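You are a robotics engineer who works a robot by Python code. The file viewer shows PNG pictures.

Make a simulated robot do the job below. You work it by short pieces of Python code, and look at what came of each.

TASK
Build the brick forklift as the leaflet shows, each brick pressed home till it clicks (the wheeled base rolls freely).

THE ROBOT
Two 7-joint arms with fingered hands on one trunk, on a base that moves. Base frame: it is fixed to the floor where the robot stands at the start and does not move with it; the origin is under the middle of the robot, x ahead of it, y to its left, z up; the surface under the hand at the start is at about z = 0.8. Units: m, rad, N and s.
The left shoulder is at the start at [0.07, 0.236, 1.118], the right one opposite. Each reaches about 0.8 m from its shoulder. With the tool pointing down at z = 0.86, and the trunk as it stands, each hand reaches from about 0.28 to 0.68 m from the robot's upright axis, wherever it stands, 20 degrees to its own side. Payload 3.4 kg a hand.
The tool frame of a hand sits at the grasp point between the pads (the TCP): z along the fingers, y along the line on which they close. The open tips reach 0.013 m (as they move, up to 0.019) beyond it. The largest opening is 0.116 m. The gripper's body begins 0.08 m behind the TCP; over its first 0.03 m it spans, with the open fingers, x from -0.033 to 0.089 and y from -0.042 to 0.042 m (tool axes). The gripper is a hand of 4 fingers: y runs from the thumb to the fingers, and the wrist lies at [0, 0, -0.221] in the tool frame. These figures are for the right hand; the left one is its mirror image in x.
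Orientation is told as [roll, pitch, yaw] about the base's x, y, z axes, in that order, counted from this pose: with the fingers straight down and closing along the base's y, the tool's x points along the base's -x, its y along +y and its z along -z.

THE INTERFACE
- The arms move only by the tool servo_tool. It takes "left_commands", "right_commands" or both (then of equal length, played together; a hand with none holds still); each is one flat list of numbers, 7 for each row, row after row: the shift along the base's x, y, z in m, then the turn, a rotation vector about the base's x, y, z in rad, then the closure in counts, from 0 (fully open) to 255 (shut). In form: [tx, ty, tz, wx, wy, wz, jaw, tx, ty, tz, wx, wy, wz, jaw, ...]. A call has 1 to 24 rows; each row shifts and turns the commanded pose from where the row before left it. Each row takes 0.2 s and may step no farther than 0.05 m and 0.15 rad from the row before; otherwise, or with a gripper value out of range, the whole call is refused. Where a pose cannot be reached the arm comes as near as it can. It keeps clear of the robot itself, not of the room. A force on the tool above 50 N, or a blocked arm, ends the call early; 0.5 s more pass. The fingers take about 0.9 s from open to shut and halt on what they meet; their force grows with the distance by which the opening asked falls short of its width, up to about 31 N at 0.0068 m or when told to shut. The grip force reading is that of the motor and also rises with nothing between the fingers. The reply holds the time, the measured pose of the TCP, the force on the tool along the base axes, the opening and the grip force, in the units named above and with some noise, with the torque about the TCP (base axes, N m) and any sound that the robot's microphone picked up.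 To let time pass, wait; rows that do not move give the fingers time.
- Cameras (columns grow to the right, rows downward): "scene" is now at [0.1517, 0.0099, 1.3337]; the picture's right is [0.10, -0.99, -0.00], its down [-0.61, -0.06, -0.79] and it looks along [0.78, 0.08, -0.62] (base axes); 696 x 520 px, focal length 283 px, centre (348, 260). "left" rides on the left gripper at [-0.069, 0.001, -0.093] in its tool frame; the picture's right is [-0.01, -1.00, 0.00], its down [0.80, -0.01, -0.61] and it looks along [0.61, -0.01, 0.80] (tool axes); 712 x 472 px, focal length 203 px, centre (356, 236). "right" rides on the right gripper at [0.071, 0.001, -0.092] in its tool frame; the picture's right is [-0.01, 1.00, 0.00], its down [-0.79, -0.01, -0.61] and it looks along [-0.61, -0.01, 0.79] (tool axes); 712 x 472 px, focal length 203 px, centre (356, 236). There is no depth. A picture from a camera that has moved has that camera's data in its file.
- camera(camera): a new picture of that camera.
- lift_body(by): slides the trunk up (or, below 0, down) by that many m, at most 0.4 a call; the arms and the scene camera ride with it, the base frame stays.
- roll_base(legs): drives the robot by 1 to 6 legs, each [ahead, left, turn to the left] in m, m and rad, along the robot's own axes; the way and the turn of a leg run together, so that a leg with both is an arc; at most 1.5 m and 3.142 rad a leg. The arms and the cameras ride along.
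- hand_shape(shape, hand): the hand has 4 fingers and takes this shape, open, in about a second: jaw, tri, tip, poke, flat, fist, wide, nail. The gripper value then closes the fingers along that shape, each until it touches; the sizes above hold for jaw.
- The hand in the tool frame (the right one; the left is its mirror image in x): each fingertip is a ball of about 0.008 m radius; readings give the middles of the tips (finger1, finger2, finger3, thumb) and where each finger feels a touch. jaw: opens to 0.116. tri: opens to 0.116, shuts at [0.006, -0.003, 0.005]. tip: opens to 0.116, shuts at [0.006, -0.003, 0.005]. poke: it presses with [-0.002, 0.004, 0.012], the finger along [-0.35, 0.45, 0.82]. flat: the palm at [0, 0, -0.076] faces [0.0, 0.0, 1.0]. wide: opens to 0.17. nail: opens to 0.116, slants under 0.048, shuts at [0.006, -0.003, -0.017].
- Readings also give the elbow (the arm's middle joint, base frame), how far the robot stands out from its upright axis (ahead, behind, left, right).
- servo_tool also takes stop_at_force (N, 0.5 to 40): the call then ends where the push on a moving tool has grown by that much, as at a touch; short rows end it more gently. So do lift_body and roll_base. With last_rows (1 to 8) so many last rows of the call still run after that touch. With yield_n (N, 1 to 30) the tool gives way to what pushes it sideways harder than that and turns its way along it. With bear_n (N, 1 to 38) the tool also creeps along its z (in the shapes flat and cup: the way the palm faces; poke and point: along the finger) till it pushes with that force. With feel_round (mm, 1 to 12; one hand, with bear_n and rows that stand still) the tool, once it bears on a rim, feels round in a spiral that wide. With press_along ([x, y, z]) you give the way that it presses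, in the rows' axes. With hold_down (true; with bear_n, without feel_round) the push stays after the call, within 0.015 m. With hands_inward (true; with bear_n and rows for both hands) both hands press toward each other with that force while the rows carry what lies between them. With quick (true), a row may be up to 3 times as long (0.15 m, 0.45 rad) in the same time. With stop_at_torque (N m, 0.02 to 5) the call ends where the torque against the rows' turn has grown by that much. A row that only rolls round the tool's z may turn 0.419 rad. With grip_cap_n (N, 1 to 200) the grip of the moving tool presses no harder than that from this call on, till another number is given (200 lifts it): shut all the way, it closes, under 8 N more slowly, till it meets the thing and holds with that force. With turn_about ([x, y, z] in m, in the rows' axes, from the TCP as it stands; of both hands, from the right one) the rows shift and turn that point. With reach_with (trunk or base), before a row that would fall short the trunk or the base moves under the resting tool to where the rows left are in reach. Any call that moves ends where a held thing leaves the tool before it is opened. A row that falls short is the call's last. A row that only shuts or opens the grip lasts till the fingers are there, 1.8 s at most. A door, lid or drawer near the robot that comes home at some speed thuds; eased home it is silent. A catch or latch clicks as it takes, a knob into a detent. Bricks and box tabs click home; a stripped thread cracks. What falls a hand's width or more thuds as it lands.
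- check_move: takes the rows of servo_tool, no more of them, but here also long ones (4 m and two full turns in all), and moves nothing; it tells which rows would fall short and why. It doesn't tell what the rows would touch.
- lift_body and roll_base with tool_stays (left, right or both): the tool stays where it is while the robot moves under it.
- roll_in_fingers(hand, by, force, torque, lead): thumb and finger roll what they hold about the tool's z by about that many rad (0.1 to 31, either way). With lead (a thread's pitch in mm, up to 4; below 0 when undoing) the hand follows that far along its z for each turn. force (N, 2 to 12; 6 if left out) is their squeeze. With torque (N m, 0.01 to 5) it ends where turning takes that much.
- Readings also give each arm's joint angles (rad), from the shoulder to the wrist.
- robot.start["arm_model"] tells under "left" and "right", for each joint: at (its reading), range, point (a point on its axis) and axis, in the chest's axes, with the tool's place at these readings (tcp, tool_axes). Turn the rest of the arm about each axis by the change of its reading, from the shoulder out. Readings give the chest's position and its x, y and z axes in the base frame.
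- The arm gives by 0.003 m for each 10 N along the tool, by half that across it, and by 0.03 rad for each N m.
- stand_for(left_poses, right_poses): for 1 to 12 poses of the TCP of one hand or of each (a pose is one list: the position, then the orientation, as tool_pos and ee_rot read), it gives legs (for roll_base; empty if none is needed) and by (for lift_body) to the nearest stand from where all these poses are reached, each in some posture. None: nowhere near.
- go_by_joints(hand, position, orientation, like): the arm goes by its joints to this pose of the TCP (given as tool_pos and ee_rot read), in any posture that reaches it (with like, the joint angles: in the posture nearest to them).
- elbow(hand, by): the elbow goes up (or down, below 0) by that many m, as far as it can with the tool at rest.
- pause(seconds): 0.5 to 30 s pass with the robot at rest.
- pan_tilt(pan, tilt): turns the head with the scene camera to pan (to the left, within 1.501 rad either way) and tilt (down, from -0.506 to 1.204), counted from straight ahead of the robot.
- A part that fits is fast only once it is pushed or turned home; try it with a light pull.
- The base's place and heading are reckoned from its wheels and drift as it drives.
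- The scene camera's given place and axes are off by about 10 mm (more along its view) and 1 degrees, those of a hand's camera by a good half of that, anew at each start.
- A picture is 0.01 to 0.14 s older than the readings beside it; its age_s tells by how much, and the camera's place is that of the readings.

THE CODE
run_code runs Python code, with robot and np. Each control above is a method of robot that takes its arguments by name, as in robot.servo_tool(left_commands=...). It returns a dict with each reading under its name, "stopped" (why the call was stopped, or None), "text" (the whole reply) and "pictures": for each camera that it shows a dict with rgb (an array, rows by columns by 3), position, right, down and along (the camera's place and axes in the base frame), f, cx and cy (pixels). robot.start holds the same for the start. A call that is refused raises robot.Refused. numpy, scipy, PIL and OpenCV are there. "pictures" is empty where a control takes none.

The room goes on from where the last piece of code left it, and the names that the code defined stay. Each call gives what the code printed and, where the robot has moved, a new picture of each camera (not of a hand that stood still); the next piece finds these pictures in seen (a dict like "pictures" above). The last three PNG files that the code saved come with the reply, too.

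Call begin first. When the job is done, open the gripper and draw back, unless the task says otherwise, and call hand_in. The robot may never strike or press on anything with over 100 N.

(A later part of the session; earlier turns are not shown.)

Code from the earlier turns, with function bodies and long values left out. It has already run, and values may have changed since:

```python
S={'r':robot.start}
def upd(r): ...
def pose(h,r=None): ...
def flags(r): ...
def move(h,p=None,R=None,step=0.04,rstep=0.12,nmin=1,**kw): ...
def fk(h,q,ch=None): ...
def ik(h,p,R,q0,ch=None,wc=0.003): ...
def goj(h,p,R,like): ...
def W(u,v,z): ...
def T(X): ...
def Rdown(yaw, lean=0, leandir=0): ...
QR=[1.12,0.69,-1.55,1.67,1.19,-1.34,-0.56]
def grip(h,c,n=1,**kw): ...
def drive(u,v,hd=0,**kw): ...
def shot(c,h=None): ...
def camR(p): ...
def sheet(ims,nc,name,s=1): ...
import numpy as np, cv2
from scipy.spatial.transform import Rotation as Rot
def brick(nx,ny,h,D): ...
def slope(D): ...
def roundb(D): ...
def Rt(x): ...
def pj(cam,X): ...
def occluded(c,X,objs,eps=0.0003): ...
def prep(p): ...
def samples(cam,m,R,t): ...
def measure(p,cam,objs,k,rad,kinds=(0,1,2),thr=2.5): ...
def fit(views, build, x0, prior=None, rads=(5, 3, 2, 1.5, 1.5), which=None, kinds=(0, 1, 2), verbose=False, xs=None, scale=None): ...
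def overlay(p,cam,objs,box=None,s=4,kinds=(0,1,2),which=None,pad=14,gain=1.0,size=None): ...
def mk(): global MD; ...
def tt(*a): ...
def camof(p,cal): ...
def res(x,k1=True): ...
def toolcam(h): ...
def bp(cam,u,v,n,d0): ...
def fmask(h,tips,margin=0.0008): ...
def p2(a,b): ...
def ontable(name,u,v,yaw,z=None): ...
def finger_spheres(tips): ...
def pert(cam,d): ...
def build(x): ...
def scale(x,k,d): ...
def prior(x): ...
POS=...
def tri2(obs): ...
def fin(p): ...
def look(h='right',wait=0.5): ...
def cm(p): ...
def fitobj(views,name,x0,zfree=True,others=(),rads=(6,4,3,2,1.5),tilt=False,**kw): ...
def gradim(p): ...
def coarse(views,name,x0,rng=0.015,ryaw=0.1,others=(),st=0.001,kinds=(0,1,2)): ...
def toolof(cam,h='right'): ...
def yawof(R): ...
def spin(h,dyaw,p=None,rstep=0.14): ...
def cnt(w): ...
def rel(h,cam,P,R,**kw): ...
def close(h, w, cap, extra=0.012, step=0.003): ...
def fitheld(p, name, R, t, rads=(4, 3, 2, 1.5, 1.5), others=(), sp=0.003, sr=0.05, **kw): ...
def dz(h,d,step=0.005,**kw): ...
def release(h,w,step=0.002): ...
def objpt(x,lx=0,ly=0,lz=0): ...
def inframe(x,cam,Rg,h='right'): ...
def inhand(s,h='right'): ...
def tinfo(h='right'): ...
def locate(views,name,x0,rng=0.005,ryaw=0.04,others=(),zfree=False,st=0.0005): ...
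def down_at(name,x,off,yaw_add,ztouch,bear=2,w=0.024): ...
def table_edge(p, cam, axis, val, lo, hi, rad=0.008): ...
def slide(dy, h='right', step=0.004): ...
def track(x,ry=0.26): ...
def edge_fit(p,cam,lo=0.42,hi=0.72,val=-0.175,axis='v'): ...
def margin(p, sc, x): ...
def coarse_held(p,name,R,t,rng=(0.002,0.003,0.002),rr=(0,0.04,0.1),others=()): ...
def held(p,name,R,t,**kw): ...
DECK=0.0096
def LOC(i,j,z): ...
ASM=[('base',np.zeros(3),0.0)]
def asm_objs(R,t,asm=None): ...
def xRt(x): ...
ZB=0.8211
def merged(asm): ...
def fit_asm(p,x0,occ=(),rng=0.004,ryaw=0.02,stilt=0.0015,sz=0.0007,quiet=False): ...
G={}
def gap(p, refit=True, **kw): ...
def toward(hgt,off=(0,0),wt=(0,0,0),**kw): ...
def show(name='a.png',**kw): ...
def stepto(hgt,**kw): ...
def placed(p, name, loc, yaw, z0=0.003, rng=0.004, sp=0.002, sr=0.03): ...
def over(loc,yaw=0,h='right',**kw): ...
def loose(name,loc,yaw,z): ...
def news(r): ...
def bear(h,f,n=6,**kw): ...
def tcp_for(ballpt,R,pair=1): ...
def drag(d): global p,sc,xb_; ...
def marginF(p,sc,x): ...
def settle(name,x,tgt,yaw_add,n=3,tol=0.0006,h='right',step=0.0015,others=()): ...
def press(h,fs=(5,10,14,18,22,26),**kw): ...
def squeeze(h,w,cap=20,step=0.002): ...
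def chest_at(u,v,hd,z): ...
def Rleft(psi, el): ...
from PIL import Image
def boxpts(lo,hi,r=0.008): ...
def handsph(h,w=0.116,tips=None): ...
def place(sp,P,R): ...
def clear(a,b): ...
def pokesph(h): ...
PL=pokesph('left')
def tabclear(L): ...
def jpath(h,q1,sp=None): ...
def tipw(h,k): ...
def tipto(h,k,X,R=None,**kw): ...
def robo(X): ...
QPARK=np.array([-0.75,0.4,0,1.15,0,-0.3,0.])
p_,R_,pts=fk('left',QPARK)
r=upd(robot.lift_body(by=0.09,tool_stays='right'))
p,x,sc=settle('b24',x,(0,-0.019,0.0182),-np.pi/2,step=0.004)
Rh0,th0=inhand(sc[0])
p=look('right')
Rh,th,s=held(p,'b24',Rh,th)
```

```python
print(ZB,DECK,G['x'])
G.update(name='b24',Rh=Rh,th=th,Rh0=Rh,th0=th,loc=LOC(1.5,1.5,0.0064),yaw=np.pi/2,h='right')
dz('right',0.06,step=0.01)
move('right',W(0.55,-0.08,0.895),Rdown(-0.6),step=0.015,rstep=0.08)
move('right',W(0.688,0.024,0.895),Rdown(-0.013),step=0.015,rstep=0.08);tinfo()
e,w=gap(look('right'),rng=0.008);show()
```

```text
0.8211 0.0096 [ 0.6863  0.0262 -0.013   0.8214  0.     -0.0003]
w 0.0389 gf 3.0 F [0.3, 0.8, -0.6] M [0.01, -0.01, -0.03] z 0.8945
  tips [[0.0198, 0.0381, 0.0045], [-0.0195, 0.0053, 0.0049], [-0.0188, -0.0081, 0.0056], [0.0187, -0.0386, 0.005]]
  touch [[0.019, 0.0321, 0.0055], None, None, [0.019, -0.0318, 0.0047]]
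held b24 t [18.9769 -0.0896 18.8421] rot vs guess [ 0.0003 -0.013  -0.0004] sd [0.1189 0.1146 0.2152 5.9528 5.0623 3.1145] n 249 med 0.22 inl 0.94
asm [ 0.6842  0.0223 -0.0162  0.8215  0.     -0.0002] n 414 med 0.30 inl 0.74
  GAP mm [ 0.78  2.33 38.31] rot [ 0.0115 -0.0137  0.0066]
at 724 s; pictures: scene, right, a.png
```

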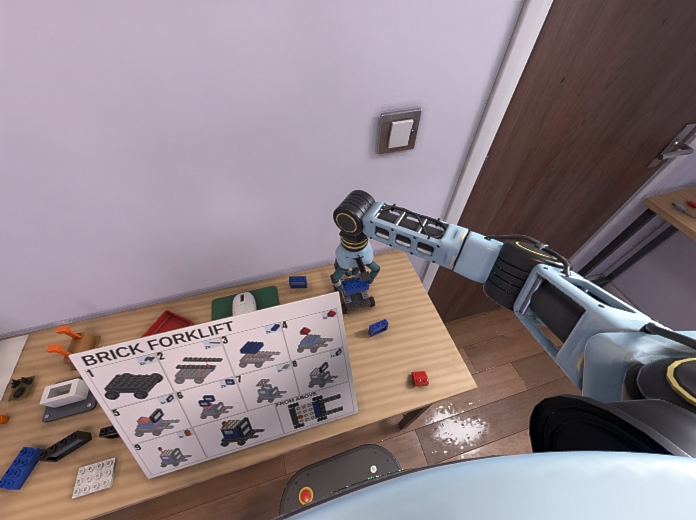

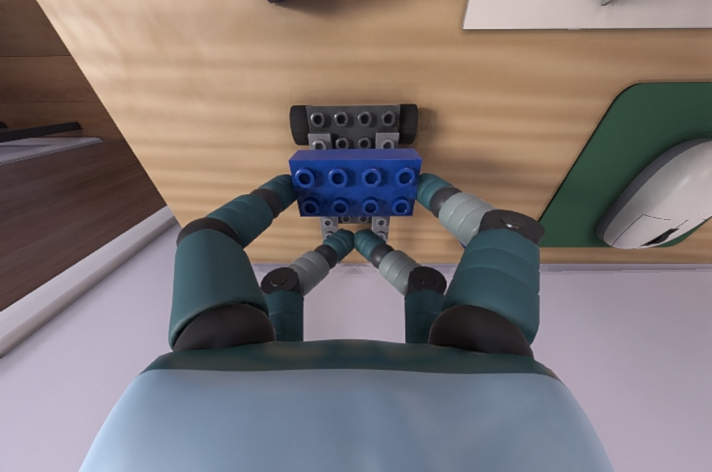

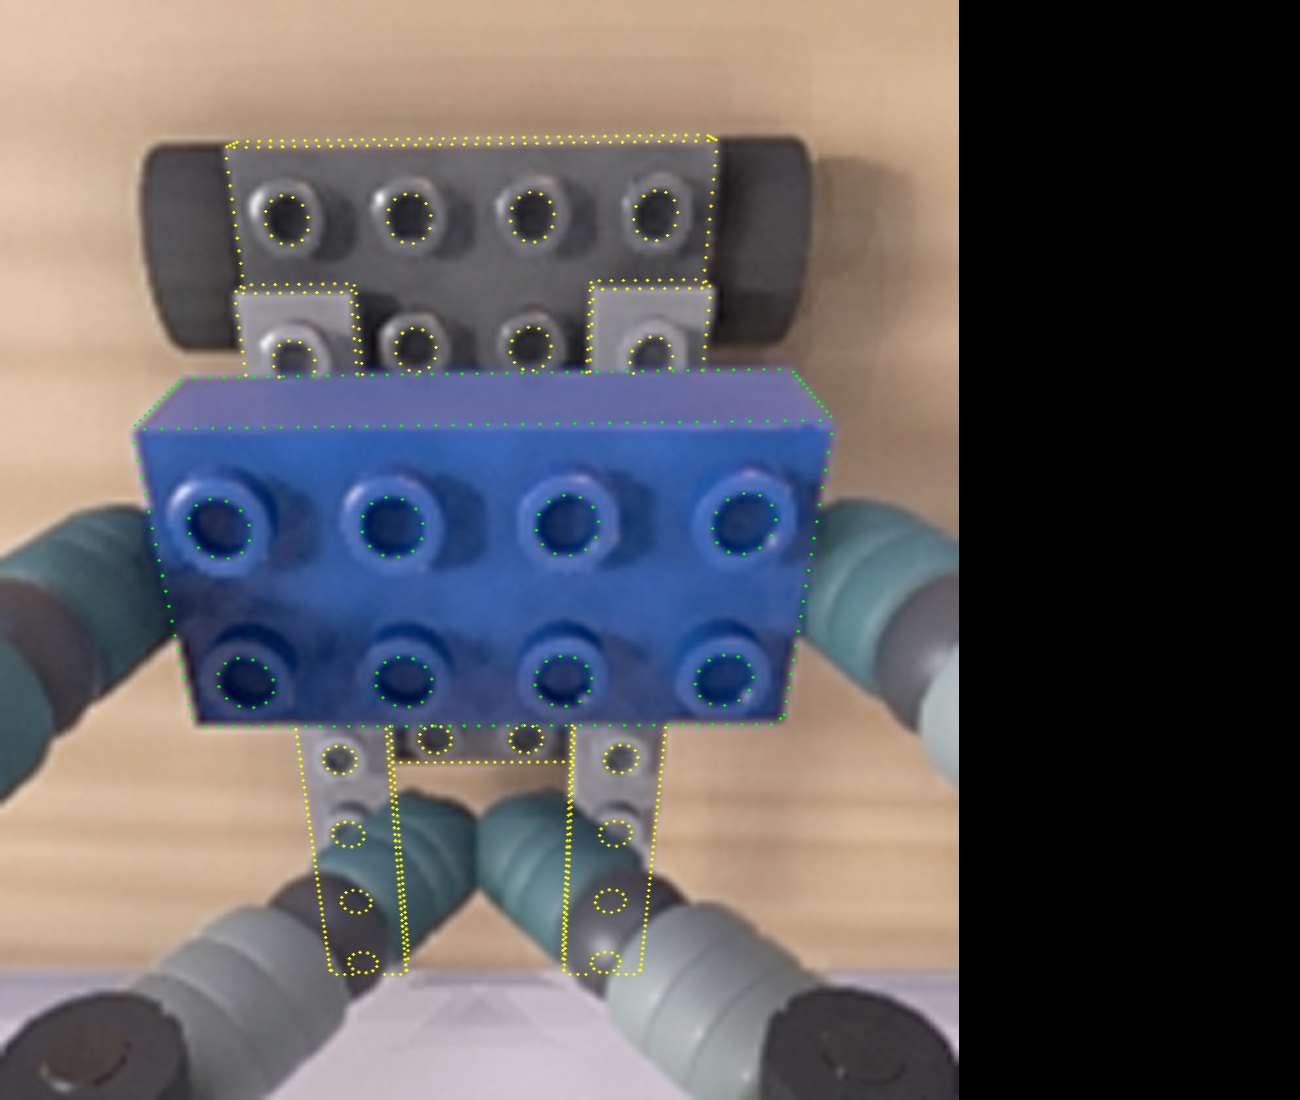

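```python
toward(0.016,step=0.004,stop_at_force=3);gap(look('right'),rng=0.003,ryaw=0.02)
stepto(0.008);stepto(0.006);e,w=stepto(0.0055);show()
```

```text
held b24 t [19.0111 -0.0775 18.8346] rot vs guess [-0.0006 -0.0115 -0.0005] sd [0.1159 0.114  0.2177 6.0322 5.1306 3.1472] n 250 med 0.23 inl 0.94
asm [ 0.683   0.0222 -0.0165  0.8214 -0.     -0.0002] n 354 med 0.27 inl 0.80
  GAP mm [-1.96  0.73 17.  ] rot [0.0052 0.0017 0.007 ]
held b24 t [18.9442 -0.0883 18.8058] rot vs guess [ 0.0003 -0.0034 -0.0004] sd [0.1182 0.1151 0.2124 5.9901 5.0472 3.0669] n 251 med 0.21 inl 0.92
asm [ 0.6843  0.0216 -0.017   0.8215 -0.     -0.0002] n 388 med 0.27 inl 0.81
  GAP mm [ 0.9  -0.66  7.37] rot [ 0.0035 -0.0007 -0.001 ]
  F [0.37, 0.21, -0.07] M [0.01, 0.02, 0.01]
held b24 t [18.9308 -0.0956 18.7737] rot vs guess [ 0.0005 -0.0018  0.0001] sd [0.1177 0.1156 0.2125 6.008  5.0556 3.0883] n 250 med 0.22 inl 0.93
asm [ 0.6833  0.0228 -0.0162  0.8212  0.     -0.0001] n 382 med 0.26 inl 0.83
  GAP mm [-0.12  0.03  6.57] rot [-0.0059  0.0016  0.0002]
  F [0.2, 0.19, 0.25] M [-0.02, -0.01, -0.04]
held b24 t [18.899  -0.1    18.7923] rot vs guess [ 0.0004 -0.0011  0.0002] sd [0.1161 0.1154 0.212  6.0037 5.0198 3.0704] n 249 med 0.20 inl 0.95
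asm [ 0.683   0.0212 -0.0168  0.8212 -0.     -0.    ] n 382 med 0.25 inl 0.84
  GAP mm [-0.35  0.    5.92] rot [ 0.0016 -0.0014 -0.0013]
  F [-0.23, 0.38, -0.21] M [0.0, 0.01, 0.02]
at 732 s; pictures: scene, right, a.png
```

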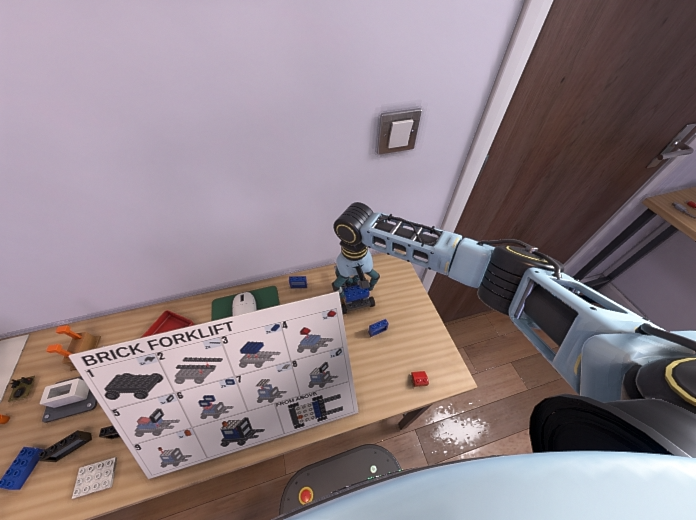

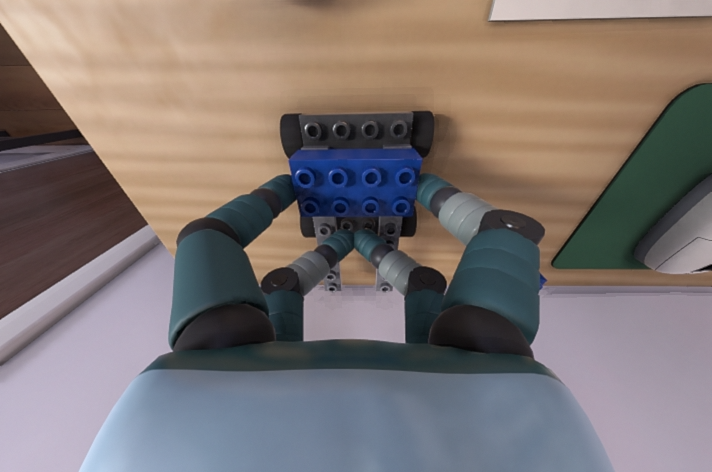

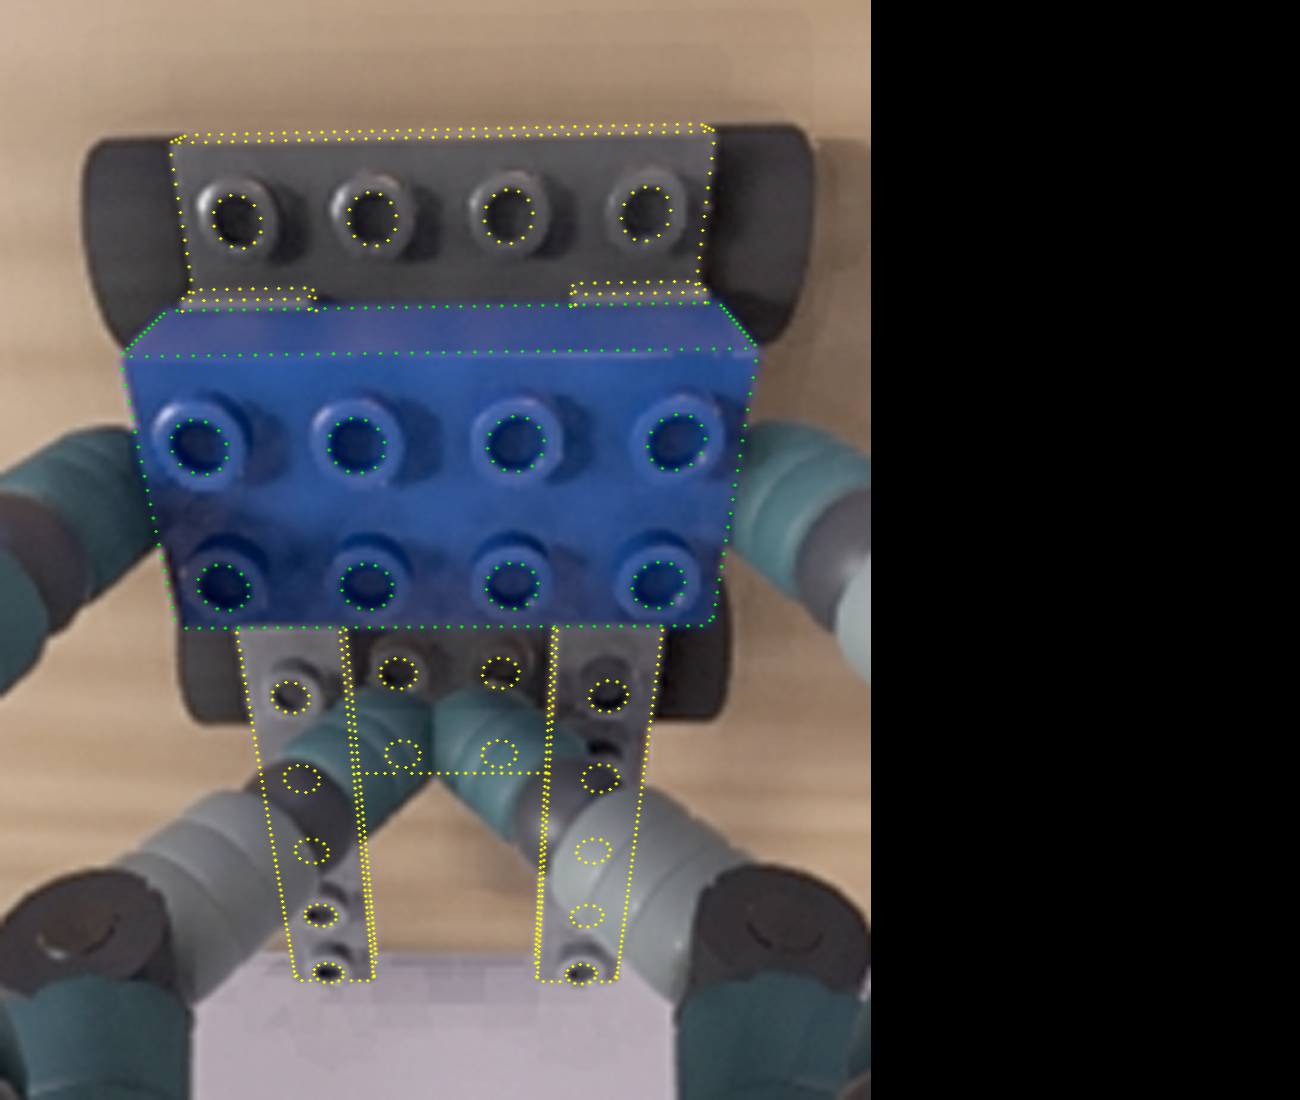

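```python
stepto(0.0042);e,w=stepto(0.0028);tinfo();e,w=stepto(0.002);tinfo();show()
```

```text
held b24 t [18.9037 -0.1064 18.7727] rot vs guess [ 0.0002 -0.0001  0.0001] sd [0.1174 0.116  0.2111 6.0087 5.0132 3.0741] n 250 med 0.21 inl 0.94
asm [ 0.6842  0.0212 -0.0173  0.8212  0.     -0.    ] n 399 med 0.24 inl 0.80
  GAP mm [0.45 0.01 3.73] rot [ 0.0015 -0.0005 -0.001 ]
  F [0.09, -0.23, -0.58] M [0.0, 0.0, -0.01]
held b24 t [18.8227 -0.0378 18.6989] rot vs guess [-0.0012 -0.0034 -0.0018] sd [0.1176 0.1153 0.2069 6.066  4.9981 3.0741] n 251 med 0.20 inl 0.93
asm [ 0.6841  0.022  -0.0156  0.8212  0.     -0.0001] n 389 med 0.26 inl 0.81
  GAP mm [0.23 0.06 3.23] rot [ 0.0037 -0.0051  0.0013]
  F [-0.19, 0.23, 0.59] M [-0.01, 0.0, 0.02]
w 0.0389 gf 3.3 F [-0.19, 0.23, 0.59] M [-0.01, 0.0, 0.02] z 0.8585
  tips [[0.0198, 0.0381, 0.0045], [-0.0195, 0.0053, 0.0049], [-0.0188, -0.0081, 0.0056], [0.0187, -0.0386, 0.005]]
  touch [[0.0186, 0.0318, 0.0049], None, None, [0.0187, -0.0327, 0.0054]]
held b24 t [18.8535 -0.136  18.3767] rot vs guess [-0.0021  0.0008  0.0014] sd [0.1153 0.1152 0.2059 5.9592 4.8634 2.9567] n 249 med 0.19 inl 0.94
asm [ 0.6828  0.0213 -0.0184  0.8208  0.      0.0001] n 406 med 0.28 inl 0.81
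  GAP mm [0.23 0.02 2.85] rot [-0.0038  0.0026  0.0001]
  F [0.09, 0.36, 3.02] M [0.02, 0.03, 0.0]
w 0.0386 gf 3.4 F [0.09, 0.36, 3.02] M [0.02, 0.03, 0.0] z 0.8576
  tips [[0.0188, 0.0383, 0.004], [-0.0195, 0.0053, 0.0049], [-0.0188, -0.0081, 0.0056], [0.0187, -0.0386, 0.005]]
  touch [[0.0186, 0.0317, 0.0046], None, None, [0.019, -0.0318, 0.005]]
at 736 s; pictures: scene, right, a.png
```

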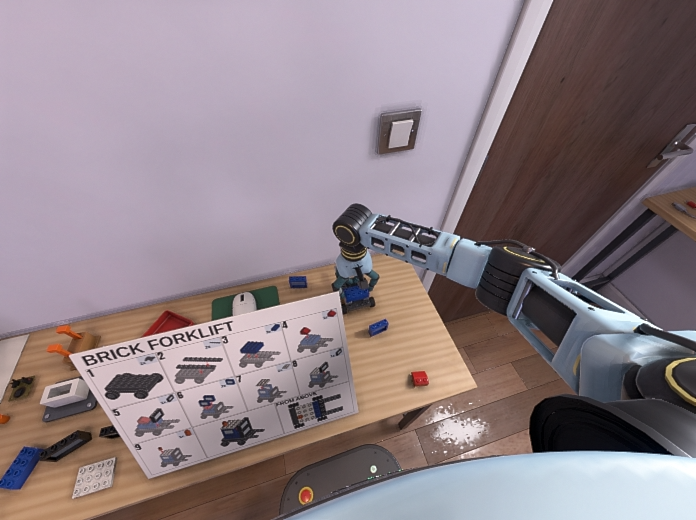

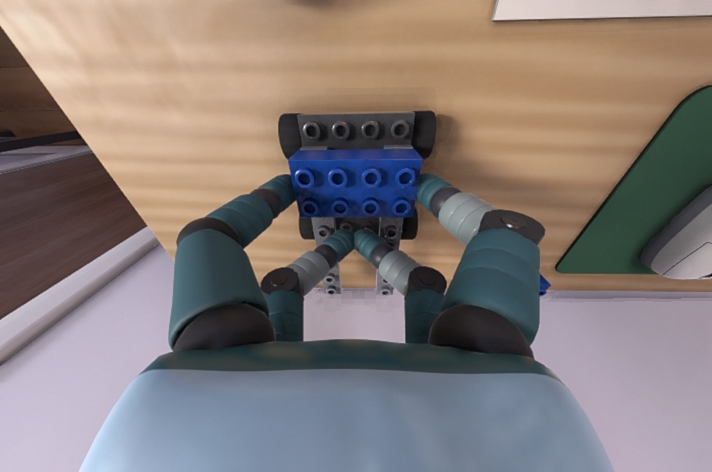

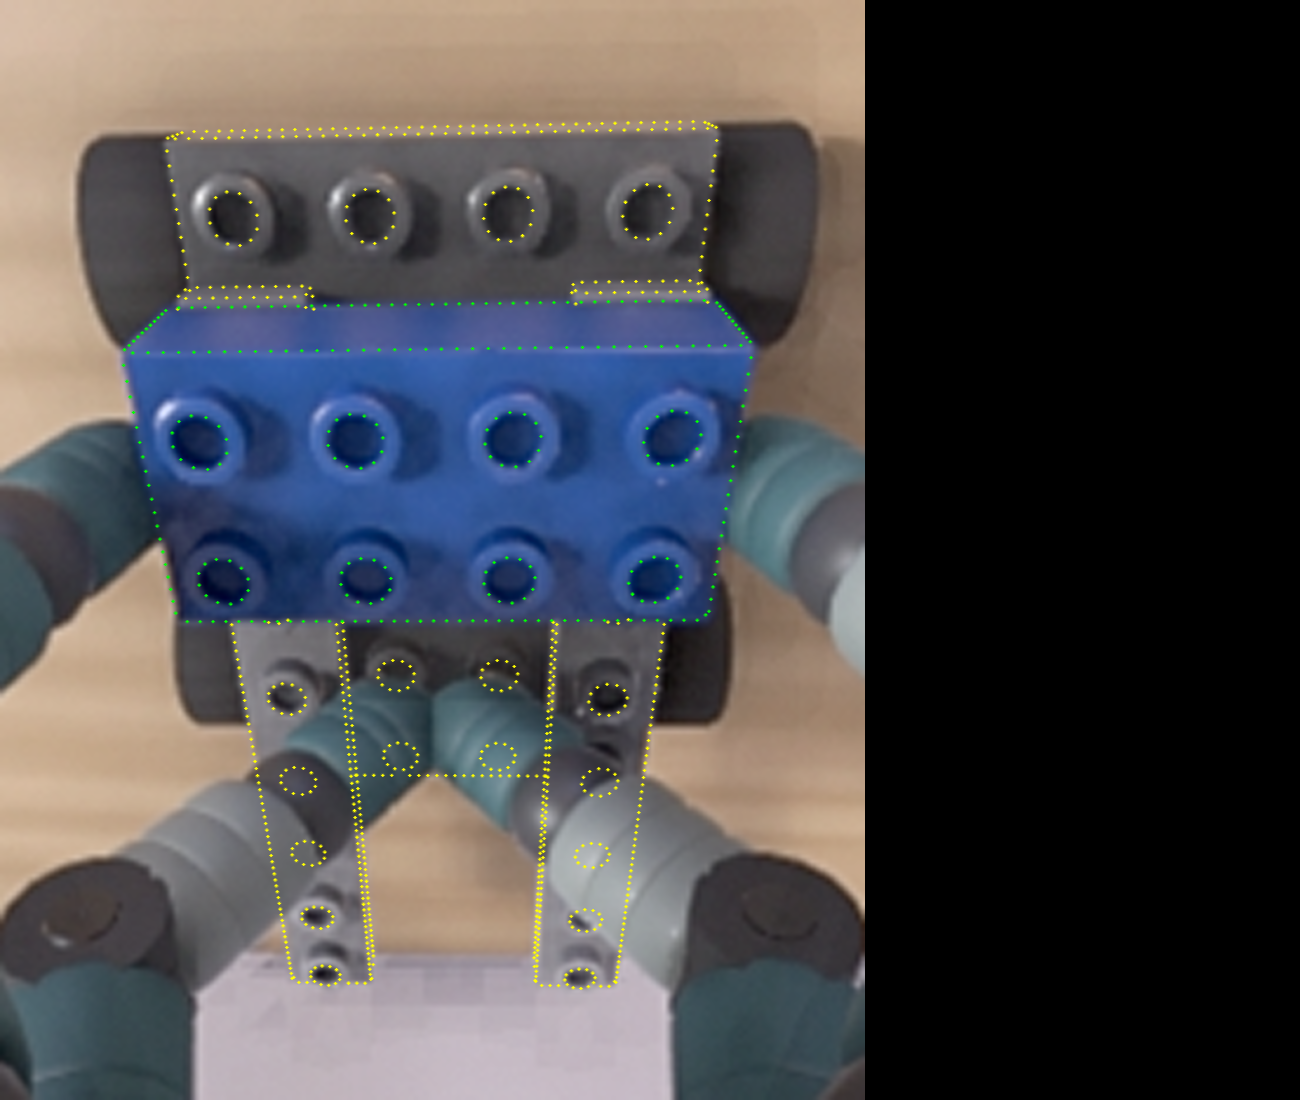

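```python
dz('right',0.0006,step=0.0006)
release('right',0.055,step=0.008);release('right',0.076,step=0.002);tinfo()
dz('right',0.028,step=0.004)
y=placed(look('right'),'b24',G['loc'],G['yaw']);show()
```

```text
w 0.0763 gf 0.0 F [0.09, -0.06, 0.11] M [-0.04, 0.0, -0.05] z 0.8577
  tips [[0.02, 0.0456, 0.0042], [-0.0187, 0.0458, 0.0052], [-0.0185, -0.0448, 0.0048], [0.02, -0.0455, 0.0051]]
  touch None
asm [ 0.6846  0.0217 -0.015   0.8207] PART mm [0.12 0.17 3.18] rot [ 0.0045 -0.0029  0.0028] sd [0.16 0.19 0.34 9.6  6.93 3.78] n 1025 med 0.23 inl 0.85
at 744 s; pictures: scene, right, a.png
```

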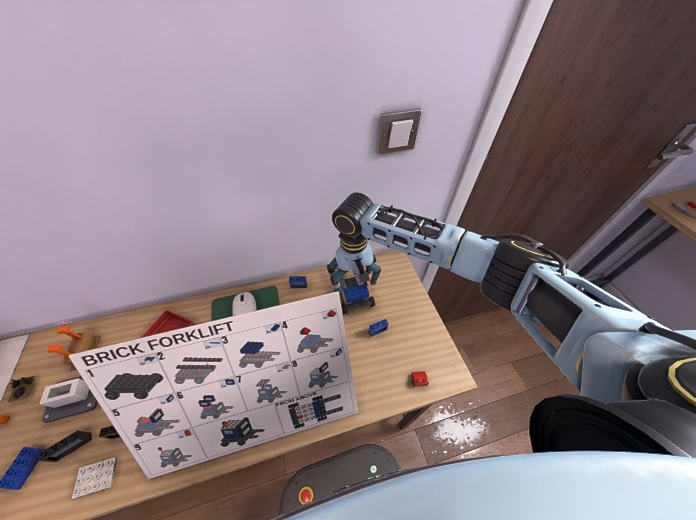

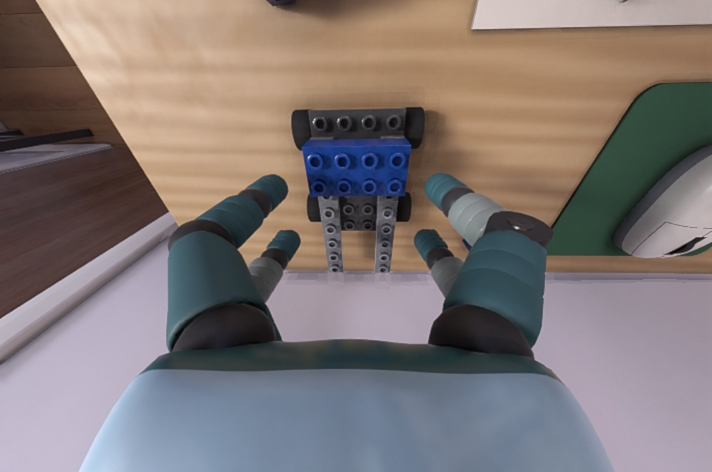

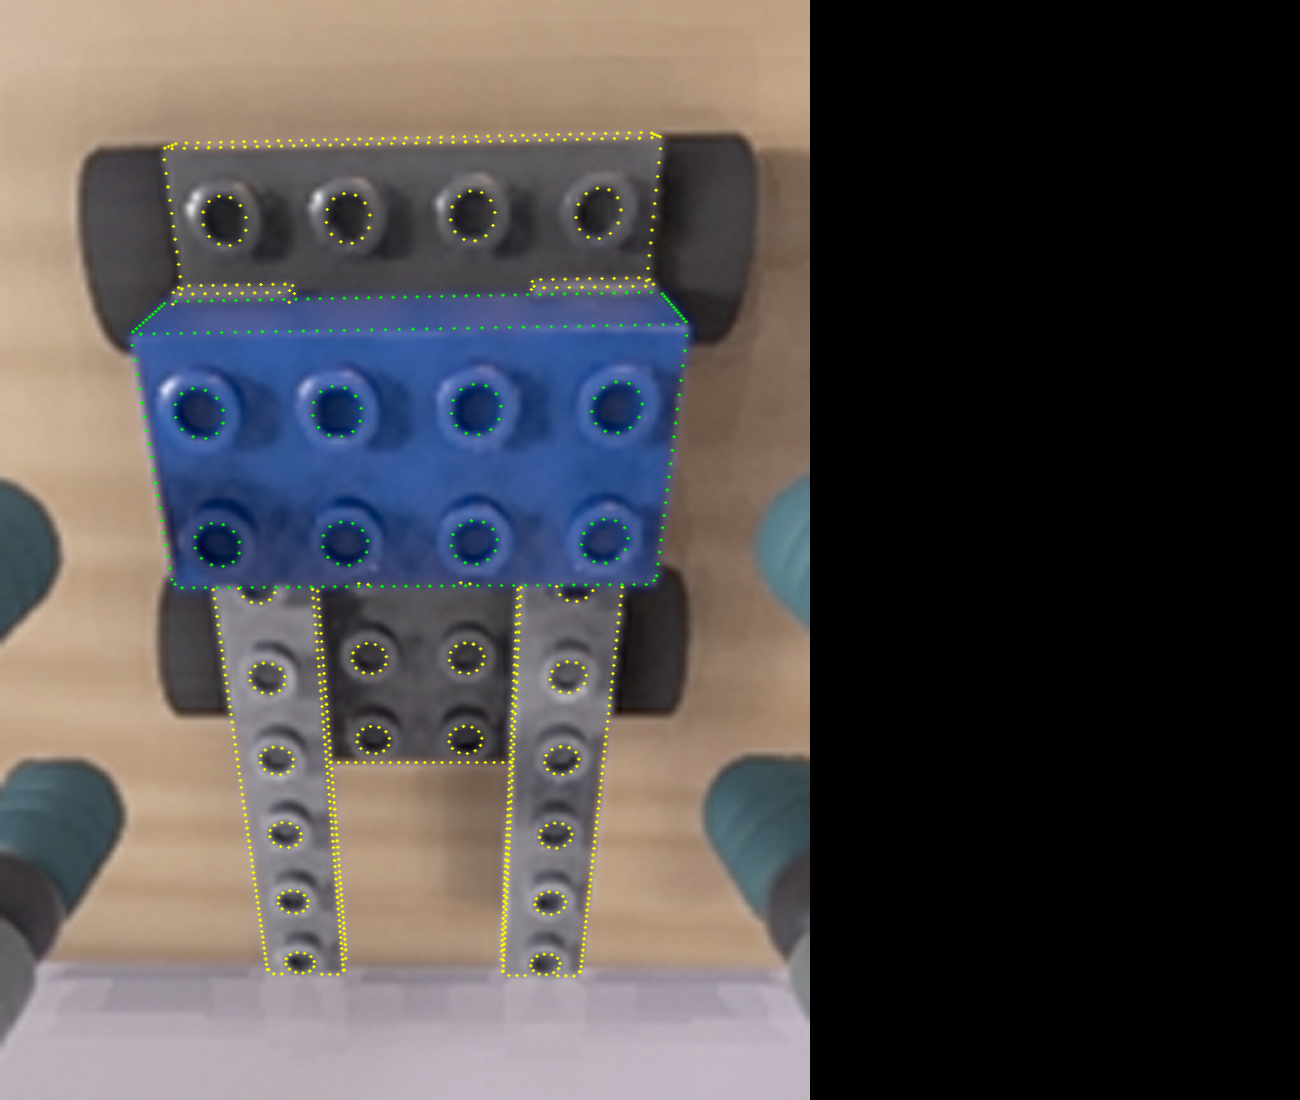

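```python
grip('right',255,n=3,grip_cap_n=10);tinfo()
oc_=loose('b24',G['loc'],G['yaw'],0.003)
over(G['loc']+[0.019,0,0.0192+0.003+0.017+0.003],occ=oc_,step=0.002,stop_at_force=3)
over(G['loc']+[0.019,0,0.0192+0.003+0.017+0.0005],occ=oc_,step=0.001,stop_at_force=3)
r=press('right');tinfo()
```

```text
w 0.0 gf 10.6 F [0.02, -0.01, -0.07] M [-0.02, 0.0, -0.03] z 0.886
  tips [[0.0198, 0.0072, 0.0049], [-0.0189, 0.0056, 0.0047], [-0.0188, -0.0059, 0.0046], [0.0191, -0.0043, 0.0052]]
  touch None
tool in model [0.38 0.54 6.4 ] asm [ 0.6846  0.0215 -0.0168  0.8207] inl 0.73
tool in model [-0.22 -0.05  3.24] asm [ 0.684   0.0209 -0.0156  0.8217] inl 0.76
  ! stopped in row 4 (right hand): the force on the tool changed by as much as was asked; the commanded pose now lies on the row's line, as far along as the tool got []
bear 5 T [0.6884 0.0212 0.8792] F [-0.11, -0.3, 4.42] [0.8, 0.5, 5.5] M [0.05, 0.09, 0.01] w 0.0 {}
bear 10 T [0.6893 0.022  0.8769] F [-0.04, -0.56, 6.91] [-0.4, -0.2, 9.5] M [0.05, 0.14, 0.03] w 0.0 {}
bear 14 T [0.6896 0.0221 0.8765] F [-0.24, -1.5, 12.63] [-0.5, -1.3, 14.3] M [0.07, 0.24, 0.01] w 0.0 {}
bear 18 T [0.6897 0.0223 0.8764] F [-0.63, -1.85, 17.13] [-0.5, -2.2, 18.2] M [0.03, 0.28, 0.01] w 0.0 {}
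bear 22 T [0.6875 0.0233 0.8747] F [-0.08, -0.12, 19.42] [0.1, 0.1, 20.2] M [0.1, 0.27, -0.03] w 0.0 {'heard': 'click'}
w 0.0 gf 10.3 F [-0.08, -0.12, 19.42] M [0.1, 0.27, -0.03] z 0.8747
  tips [[0.0188, 0.0054, 0.004], [-0.0189, 0.0056, 0.0047], [-0.0188, -0.0059, 0.0046], [0.0195, -0.0042, 0.0043]]
  touch None
at 759 s; pictures: scene, right
```

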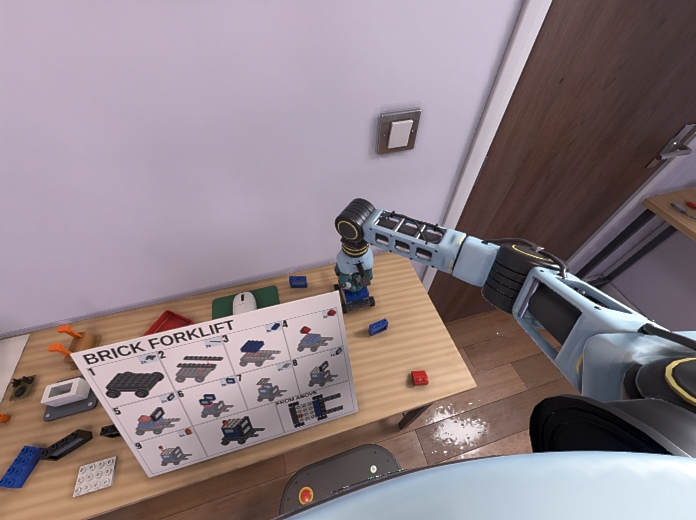

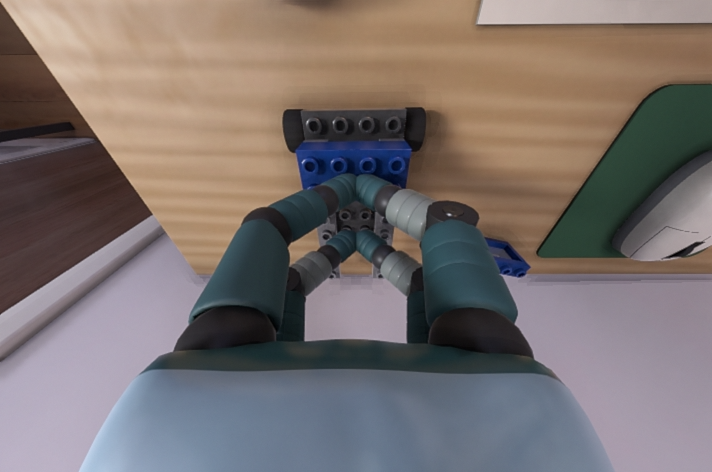

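```python
dz('right',0.006,step=0.002);dz('right',0.012,step=0.004);grip('right',cnt(0.10),n=3)
y=placed(look('right'),'b24',G['loc'],G['yaw'],z0=0.001,rng=0.007);show()
print(ASM)
upd(robot.pan_tilt(pan=0.9,tilt=0.75));psL=shot('scene');Image.fromarray(psL['rgb']).resize((1392,1040),Image.LANCZOS).save('b.png')
```

```text
asm [ 0.6846  0.0221 -0.0147  0.8215] PART mm [0.06 0.08 0.19] rot [ 0.0026 -0.0096  0.0032] sd [0.16 0.18 0.33 9.2  6.64 3.68] n 1032 med 0.22 inl 0.86
[('base', array([0., 0., 0.]), 0.0), ('plate', array([ 0.0319, -0.0239,  0.0096]), 0.0), ('plate', array([0.0319, 0.0239, 0.0096]), 0.0)]
at 765 s; pictures: scene, right, a.png, b.png
```

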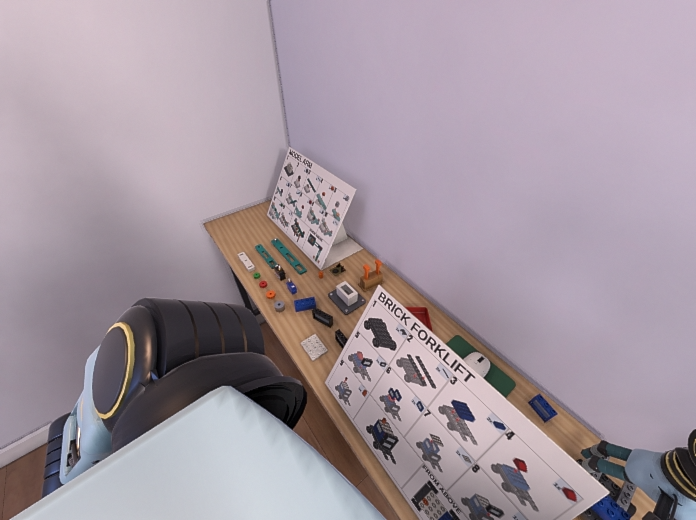

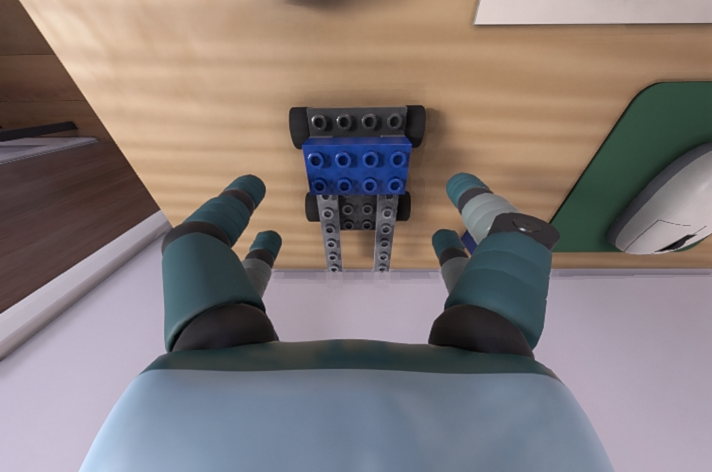

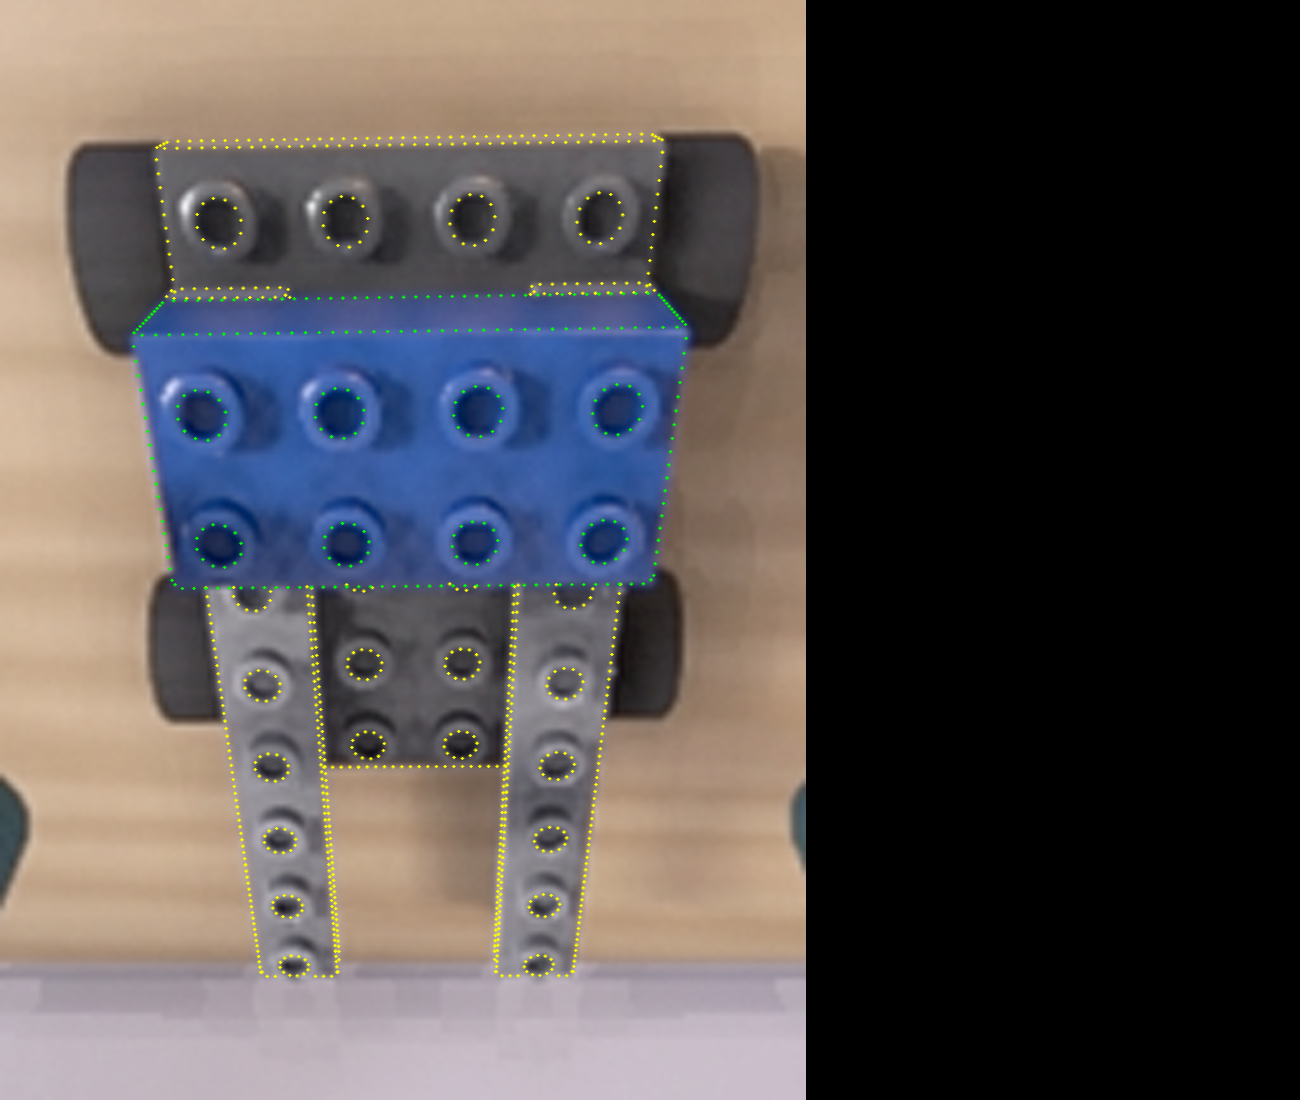

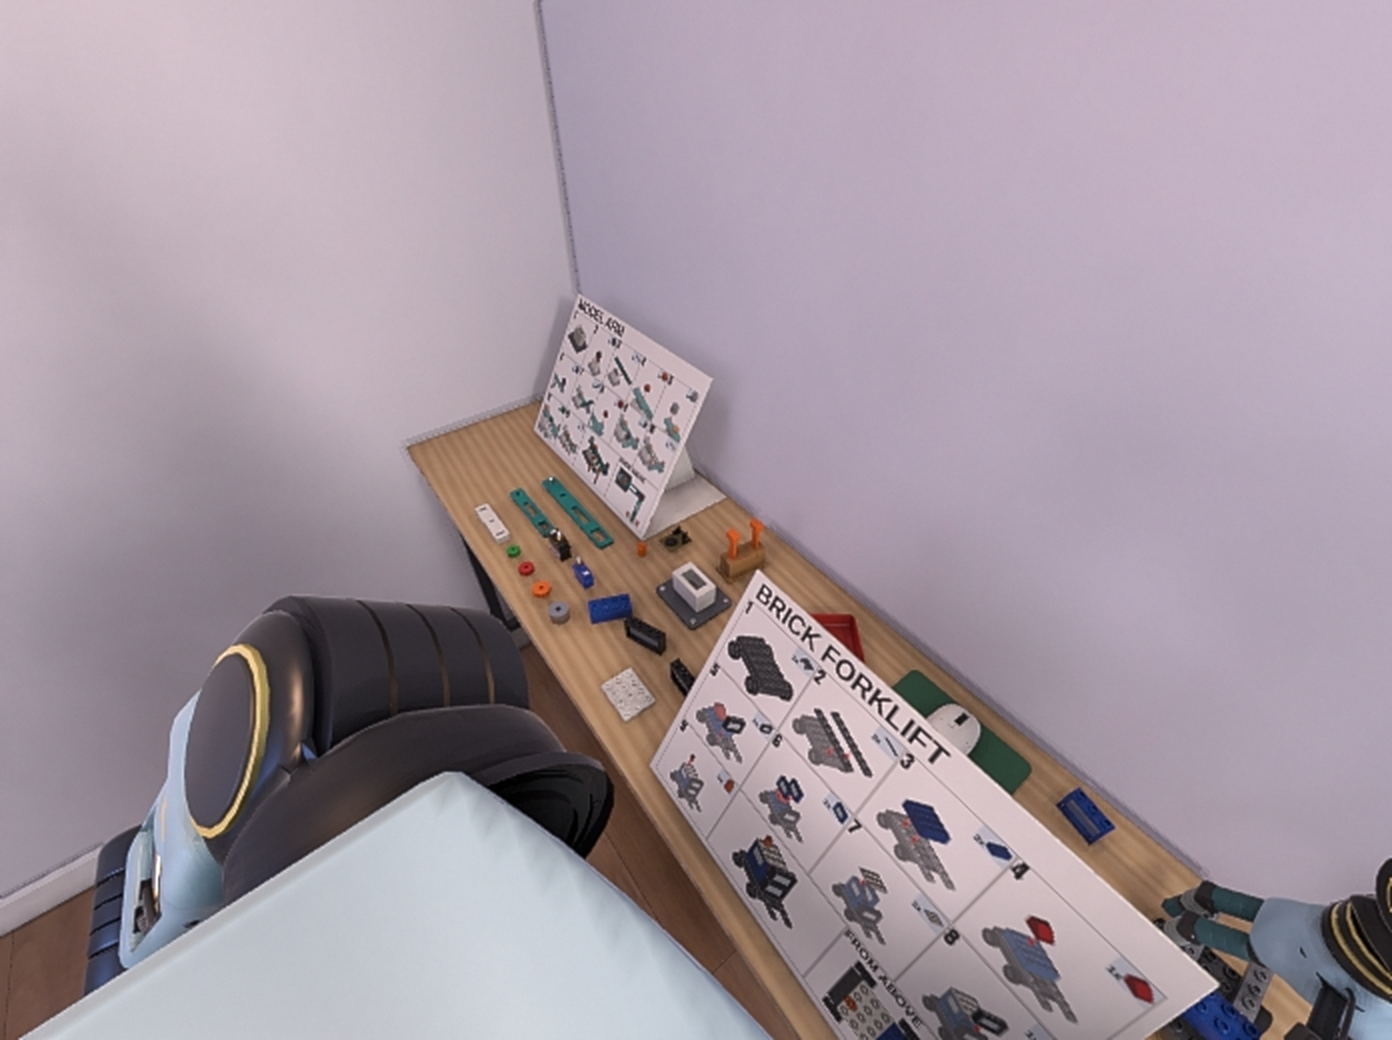

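```python
ASM.append(('b24',G['loc'].copy(),G['yaw']));MD['asm']=merged(ASM)
def sc_hit(p,u,v,z=0.8):
    d=camR(p)@np.array([(u-p['cx'])/p['f'],(v-p['cy'])/p['f'],1]);return T(p['position']+d*(z-p['position'][2])/d[2])
for n,(a,b,z) in dict(corner=(406,445,.8),b24=(609,608,.815),w1=(645,636,.82),roof=(628,694,.805),rnd=(641,549,.81),e2r=(645,537,.8),e2l=(534,431,.8),e2back=(726,496,.8),e2top=(712,378,1.06),e1bl=(652,766,.8),e1top=(758,570,1.06),armbase=(694,592,.82),grip=(742,550,.83),servo=(584,574,.81),disc=(559,612,.81),pcb=(676,539,.805)).items():
    print(n,np.round(sc_hit(psL,a/2,b/2,z),3))
print(S['r']['stands out'],S['r']['right_joint angles'])
```

```text
corner [0.408 1.399 0.8  ]
b24 [0.508 0.756 0.815]
w1 [0.52  0.677 0.82 ]
roof [0.454 0.623 0.805]
rnd [0.619 0.832 0.81 ]
e2r [0.646 0.861 0.8  ]
e2l [0.643 1.279 0.8  ]
e2back [0.828 0.856 0.8  ]
e2top [0.789 0.858 1.06 ]
e1bl [0.425 0.525 0.8  ]
e1top [0.573 0.522 1.06 ]
armbase [0.626 0.697 0.82 ]
grip [0.737 0.711 0.83 ]
servo [0.515 0.843 0.81 ]
disc [0.447 0.8   0.81 ]
pcb [0.682 0.819 0.805]
[0.569, 0.263, 0.493, 0.419] [0.915, 0.499, -1.159, 1.328, 1.009, -1.487, -0.822]
at 765 s; pictures: none, as the robot has not moved
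```

```python
def seg_pts(a,b,r,n=12): return np.c_[np.linspace(a,b,n),np.full(n,r)]
def armsph(h,q,ch=None):
    p_,R_,pts=fk(h,np.array(q),ch);return np.vstack([seg_pts(pts[1],pts[3],0.06),seg_pts(pts[3],pts[5],0.052)])
def easel_d(X,u0,u1,v0,v1,ub):
    # distance to the wedge: board from (u0,.8) to (u1,1.06), back foot at ub
    P=X[:,[0,2]];V=np.array([[u0,0.8],[u1,1.065],[u1+0.005,1.06],[u1-0.02,0.98],[ub,0.8]]);d=np.full(len(X),9.)
    for a,b in zip(V,np.roll(V,-1,0)):
        t=np.clip((P-a)@(b-a)/((b-a)@(b-a)),0,1);d=np.minimum(d,np.linalg.norm(P-a-t[:,None]*(b-a),axis=1))
    from matplotlib.path import Path
    d[Path(V).contains_points(P)]=0
    return np.hypot(d,np.maximum(np.maximum(v0-X[:,1],X[:,1]-v1),0))
try: import matplotlib
except Exception as e:
    print('no mpl')
    def easel_d(X,u0,u1,v0,v1,ub):
        P=X[:,[0,2]];V=np.array([[u0,0.8],[u1,1.065],[ub,0.8]]);d=np.full(len(X),9.);ins=np.ones(len(X),bool)
        for a,b in zip(V,np.roll(V,-1,0)):
            t=np.clip((P-a)@(b-a)/((b-a)@(b-a)),0,1);d=np.minimum(d,np.linalg.norm(P-a-t[:,None]*(b-a),axis=1));ins&=((b-a)[0]*(P-a)[:,1]-(b-a)[1]*(P-a)[:,0])<0
        d[ins]=0
        return np.hypot(d,np.maximum(np.maximum(v0-X[:,1],X[:,1]-v1),0))
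EAS=[[0.415,0.562,0.105,0.53,0.597],[0.635,0.78,0.855,1.28,0.82]]
def roomclear(sp):
    X=T(sp[:,:3]);r=sp[:,3];return dict(e1=(easel_d(X,*EAS[0])-r).min(),e2=(easel_d(X,*EAS[1])-r).min(),wall=(0.812-X[:,0]-r).min())
def plan(wps,h='right',ch=None,q0=None,w=0.116,n=6,verbose=True):
    q=np.array(S['r'][h+'_joint angles']) if q0 is None else q0;sp=handsph(h,w);p0,Ra=fk(h,q,ch)[:2]
    for P,R in wps:
        wv=Rot.from_matrix(R@Ra.T).as_rotvec();m_=9;e_=0;c=None
        for s in np.linspace(0,1,n+1)[1:]:
            Ps,Rs=p0+(P-p0)*s,Rot.from_rotvec(wv*s).as_matrix()@Ra;q,e,m=ik(h,Ps,Rs,q,ch);m_=min(m_,m);e_=max(e_,e)
            a,b=roomclear(place(sp,Ps,Rs)),roomclear(armsph(h,q,ch));cc=np.array(list(a.values())+list(b.values()));c=cc if c is None else np.minimum(c,cc)
        if verbose: print(np.round(T(P),3),'q',np.round(q,2),'err %.4f margin %.2f'%(e_,m_),'hand e1,e2,wall',np.round(c[:3]*1000),'arm',np.round(c[3:]*1000))
        p0,Ra=P,R
    return q
plan([(W(0.68,0.0,0.95),Rdown(0)),(W(0.55,-0.08,0.95),Rdown(0))])
move('right',W(0.68,0.0,0.95),Rdown(0),step=0.02);move('right',W(0.55,-0.08,0.95),Rdown(0),step=0.03)
drive(-0.03,0.18,0)
pl=shot('left');upd(robot.pan_tilt(pan=1.5,tilt=0.9));ps=shot('scene');sheet([ps['rgb'][:472,:696],pl['rgb'][:,:696]],2,'a.png',1.2);print(pl['position'],pl['along'])
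```

```text
no mpl
[ 0.68 -0.    0.95] q [ 1.31  0.68 -1.58  1.51  1.38 -1.39 -0.72] err 0.0000 margin 0.62 hand e1,e2,wall [ 73. 763.  64.] arm [108. 793.  74.]
[ 0.55 -0.08  0.95] q [ 1.08  1.21 -1.43  2.12  1.25 -1.39 -0.64] err 0.0000 margin 0.40 hand e1,e2,wall [ 68. 795.  92.] arm [133. 831. 102.]
drive [-0.0345  0.1812  0.003 ] None []
[0.0985 0.5416 0.6623] [ 0.4106  0.694  -0.5915]
at 771 s; pictures: scene, right, left, a.png
```

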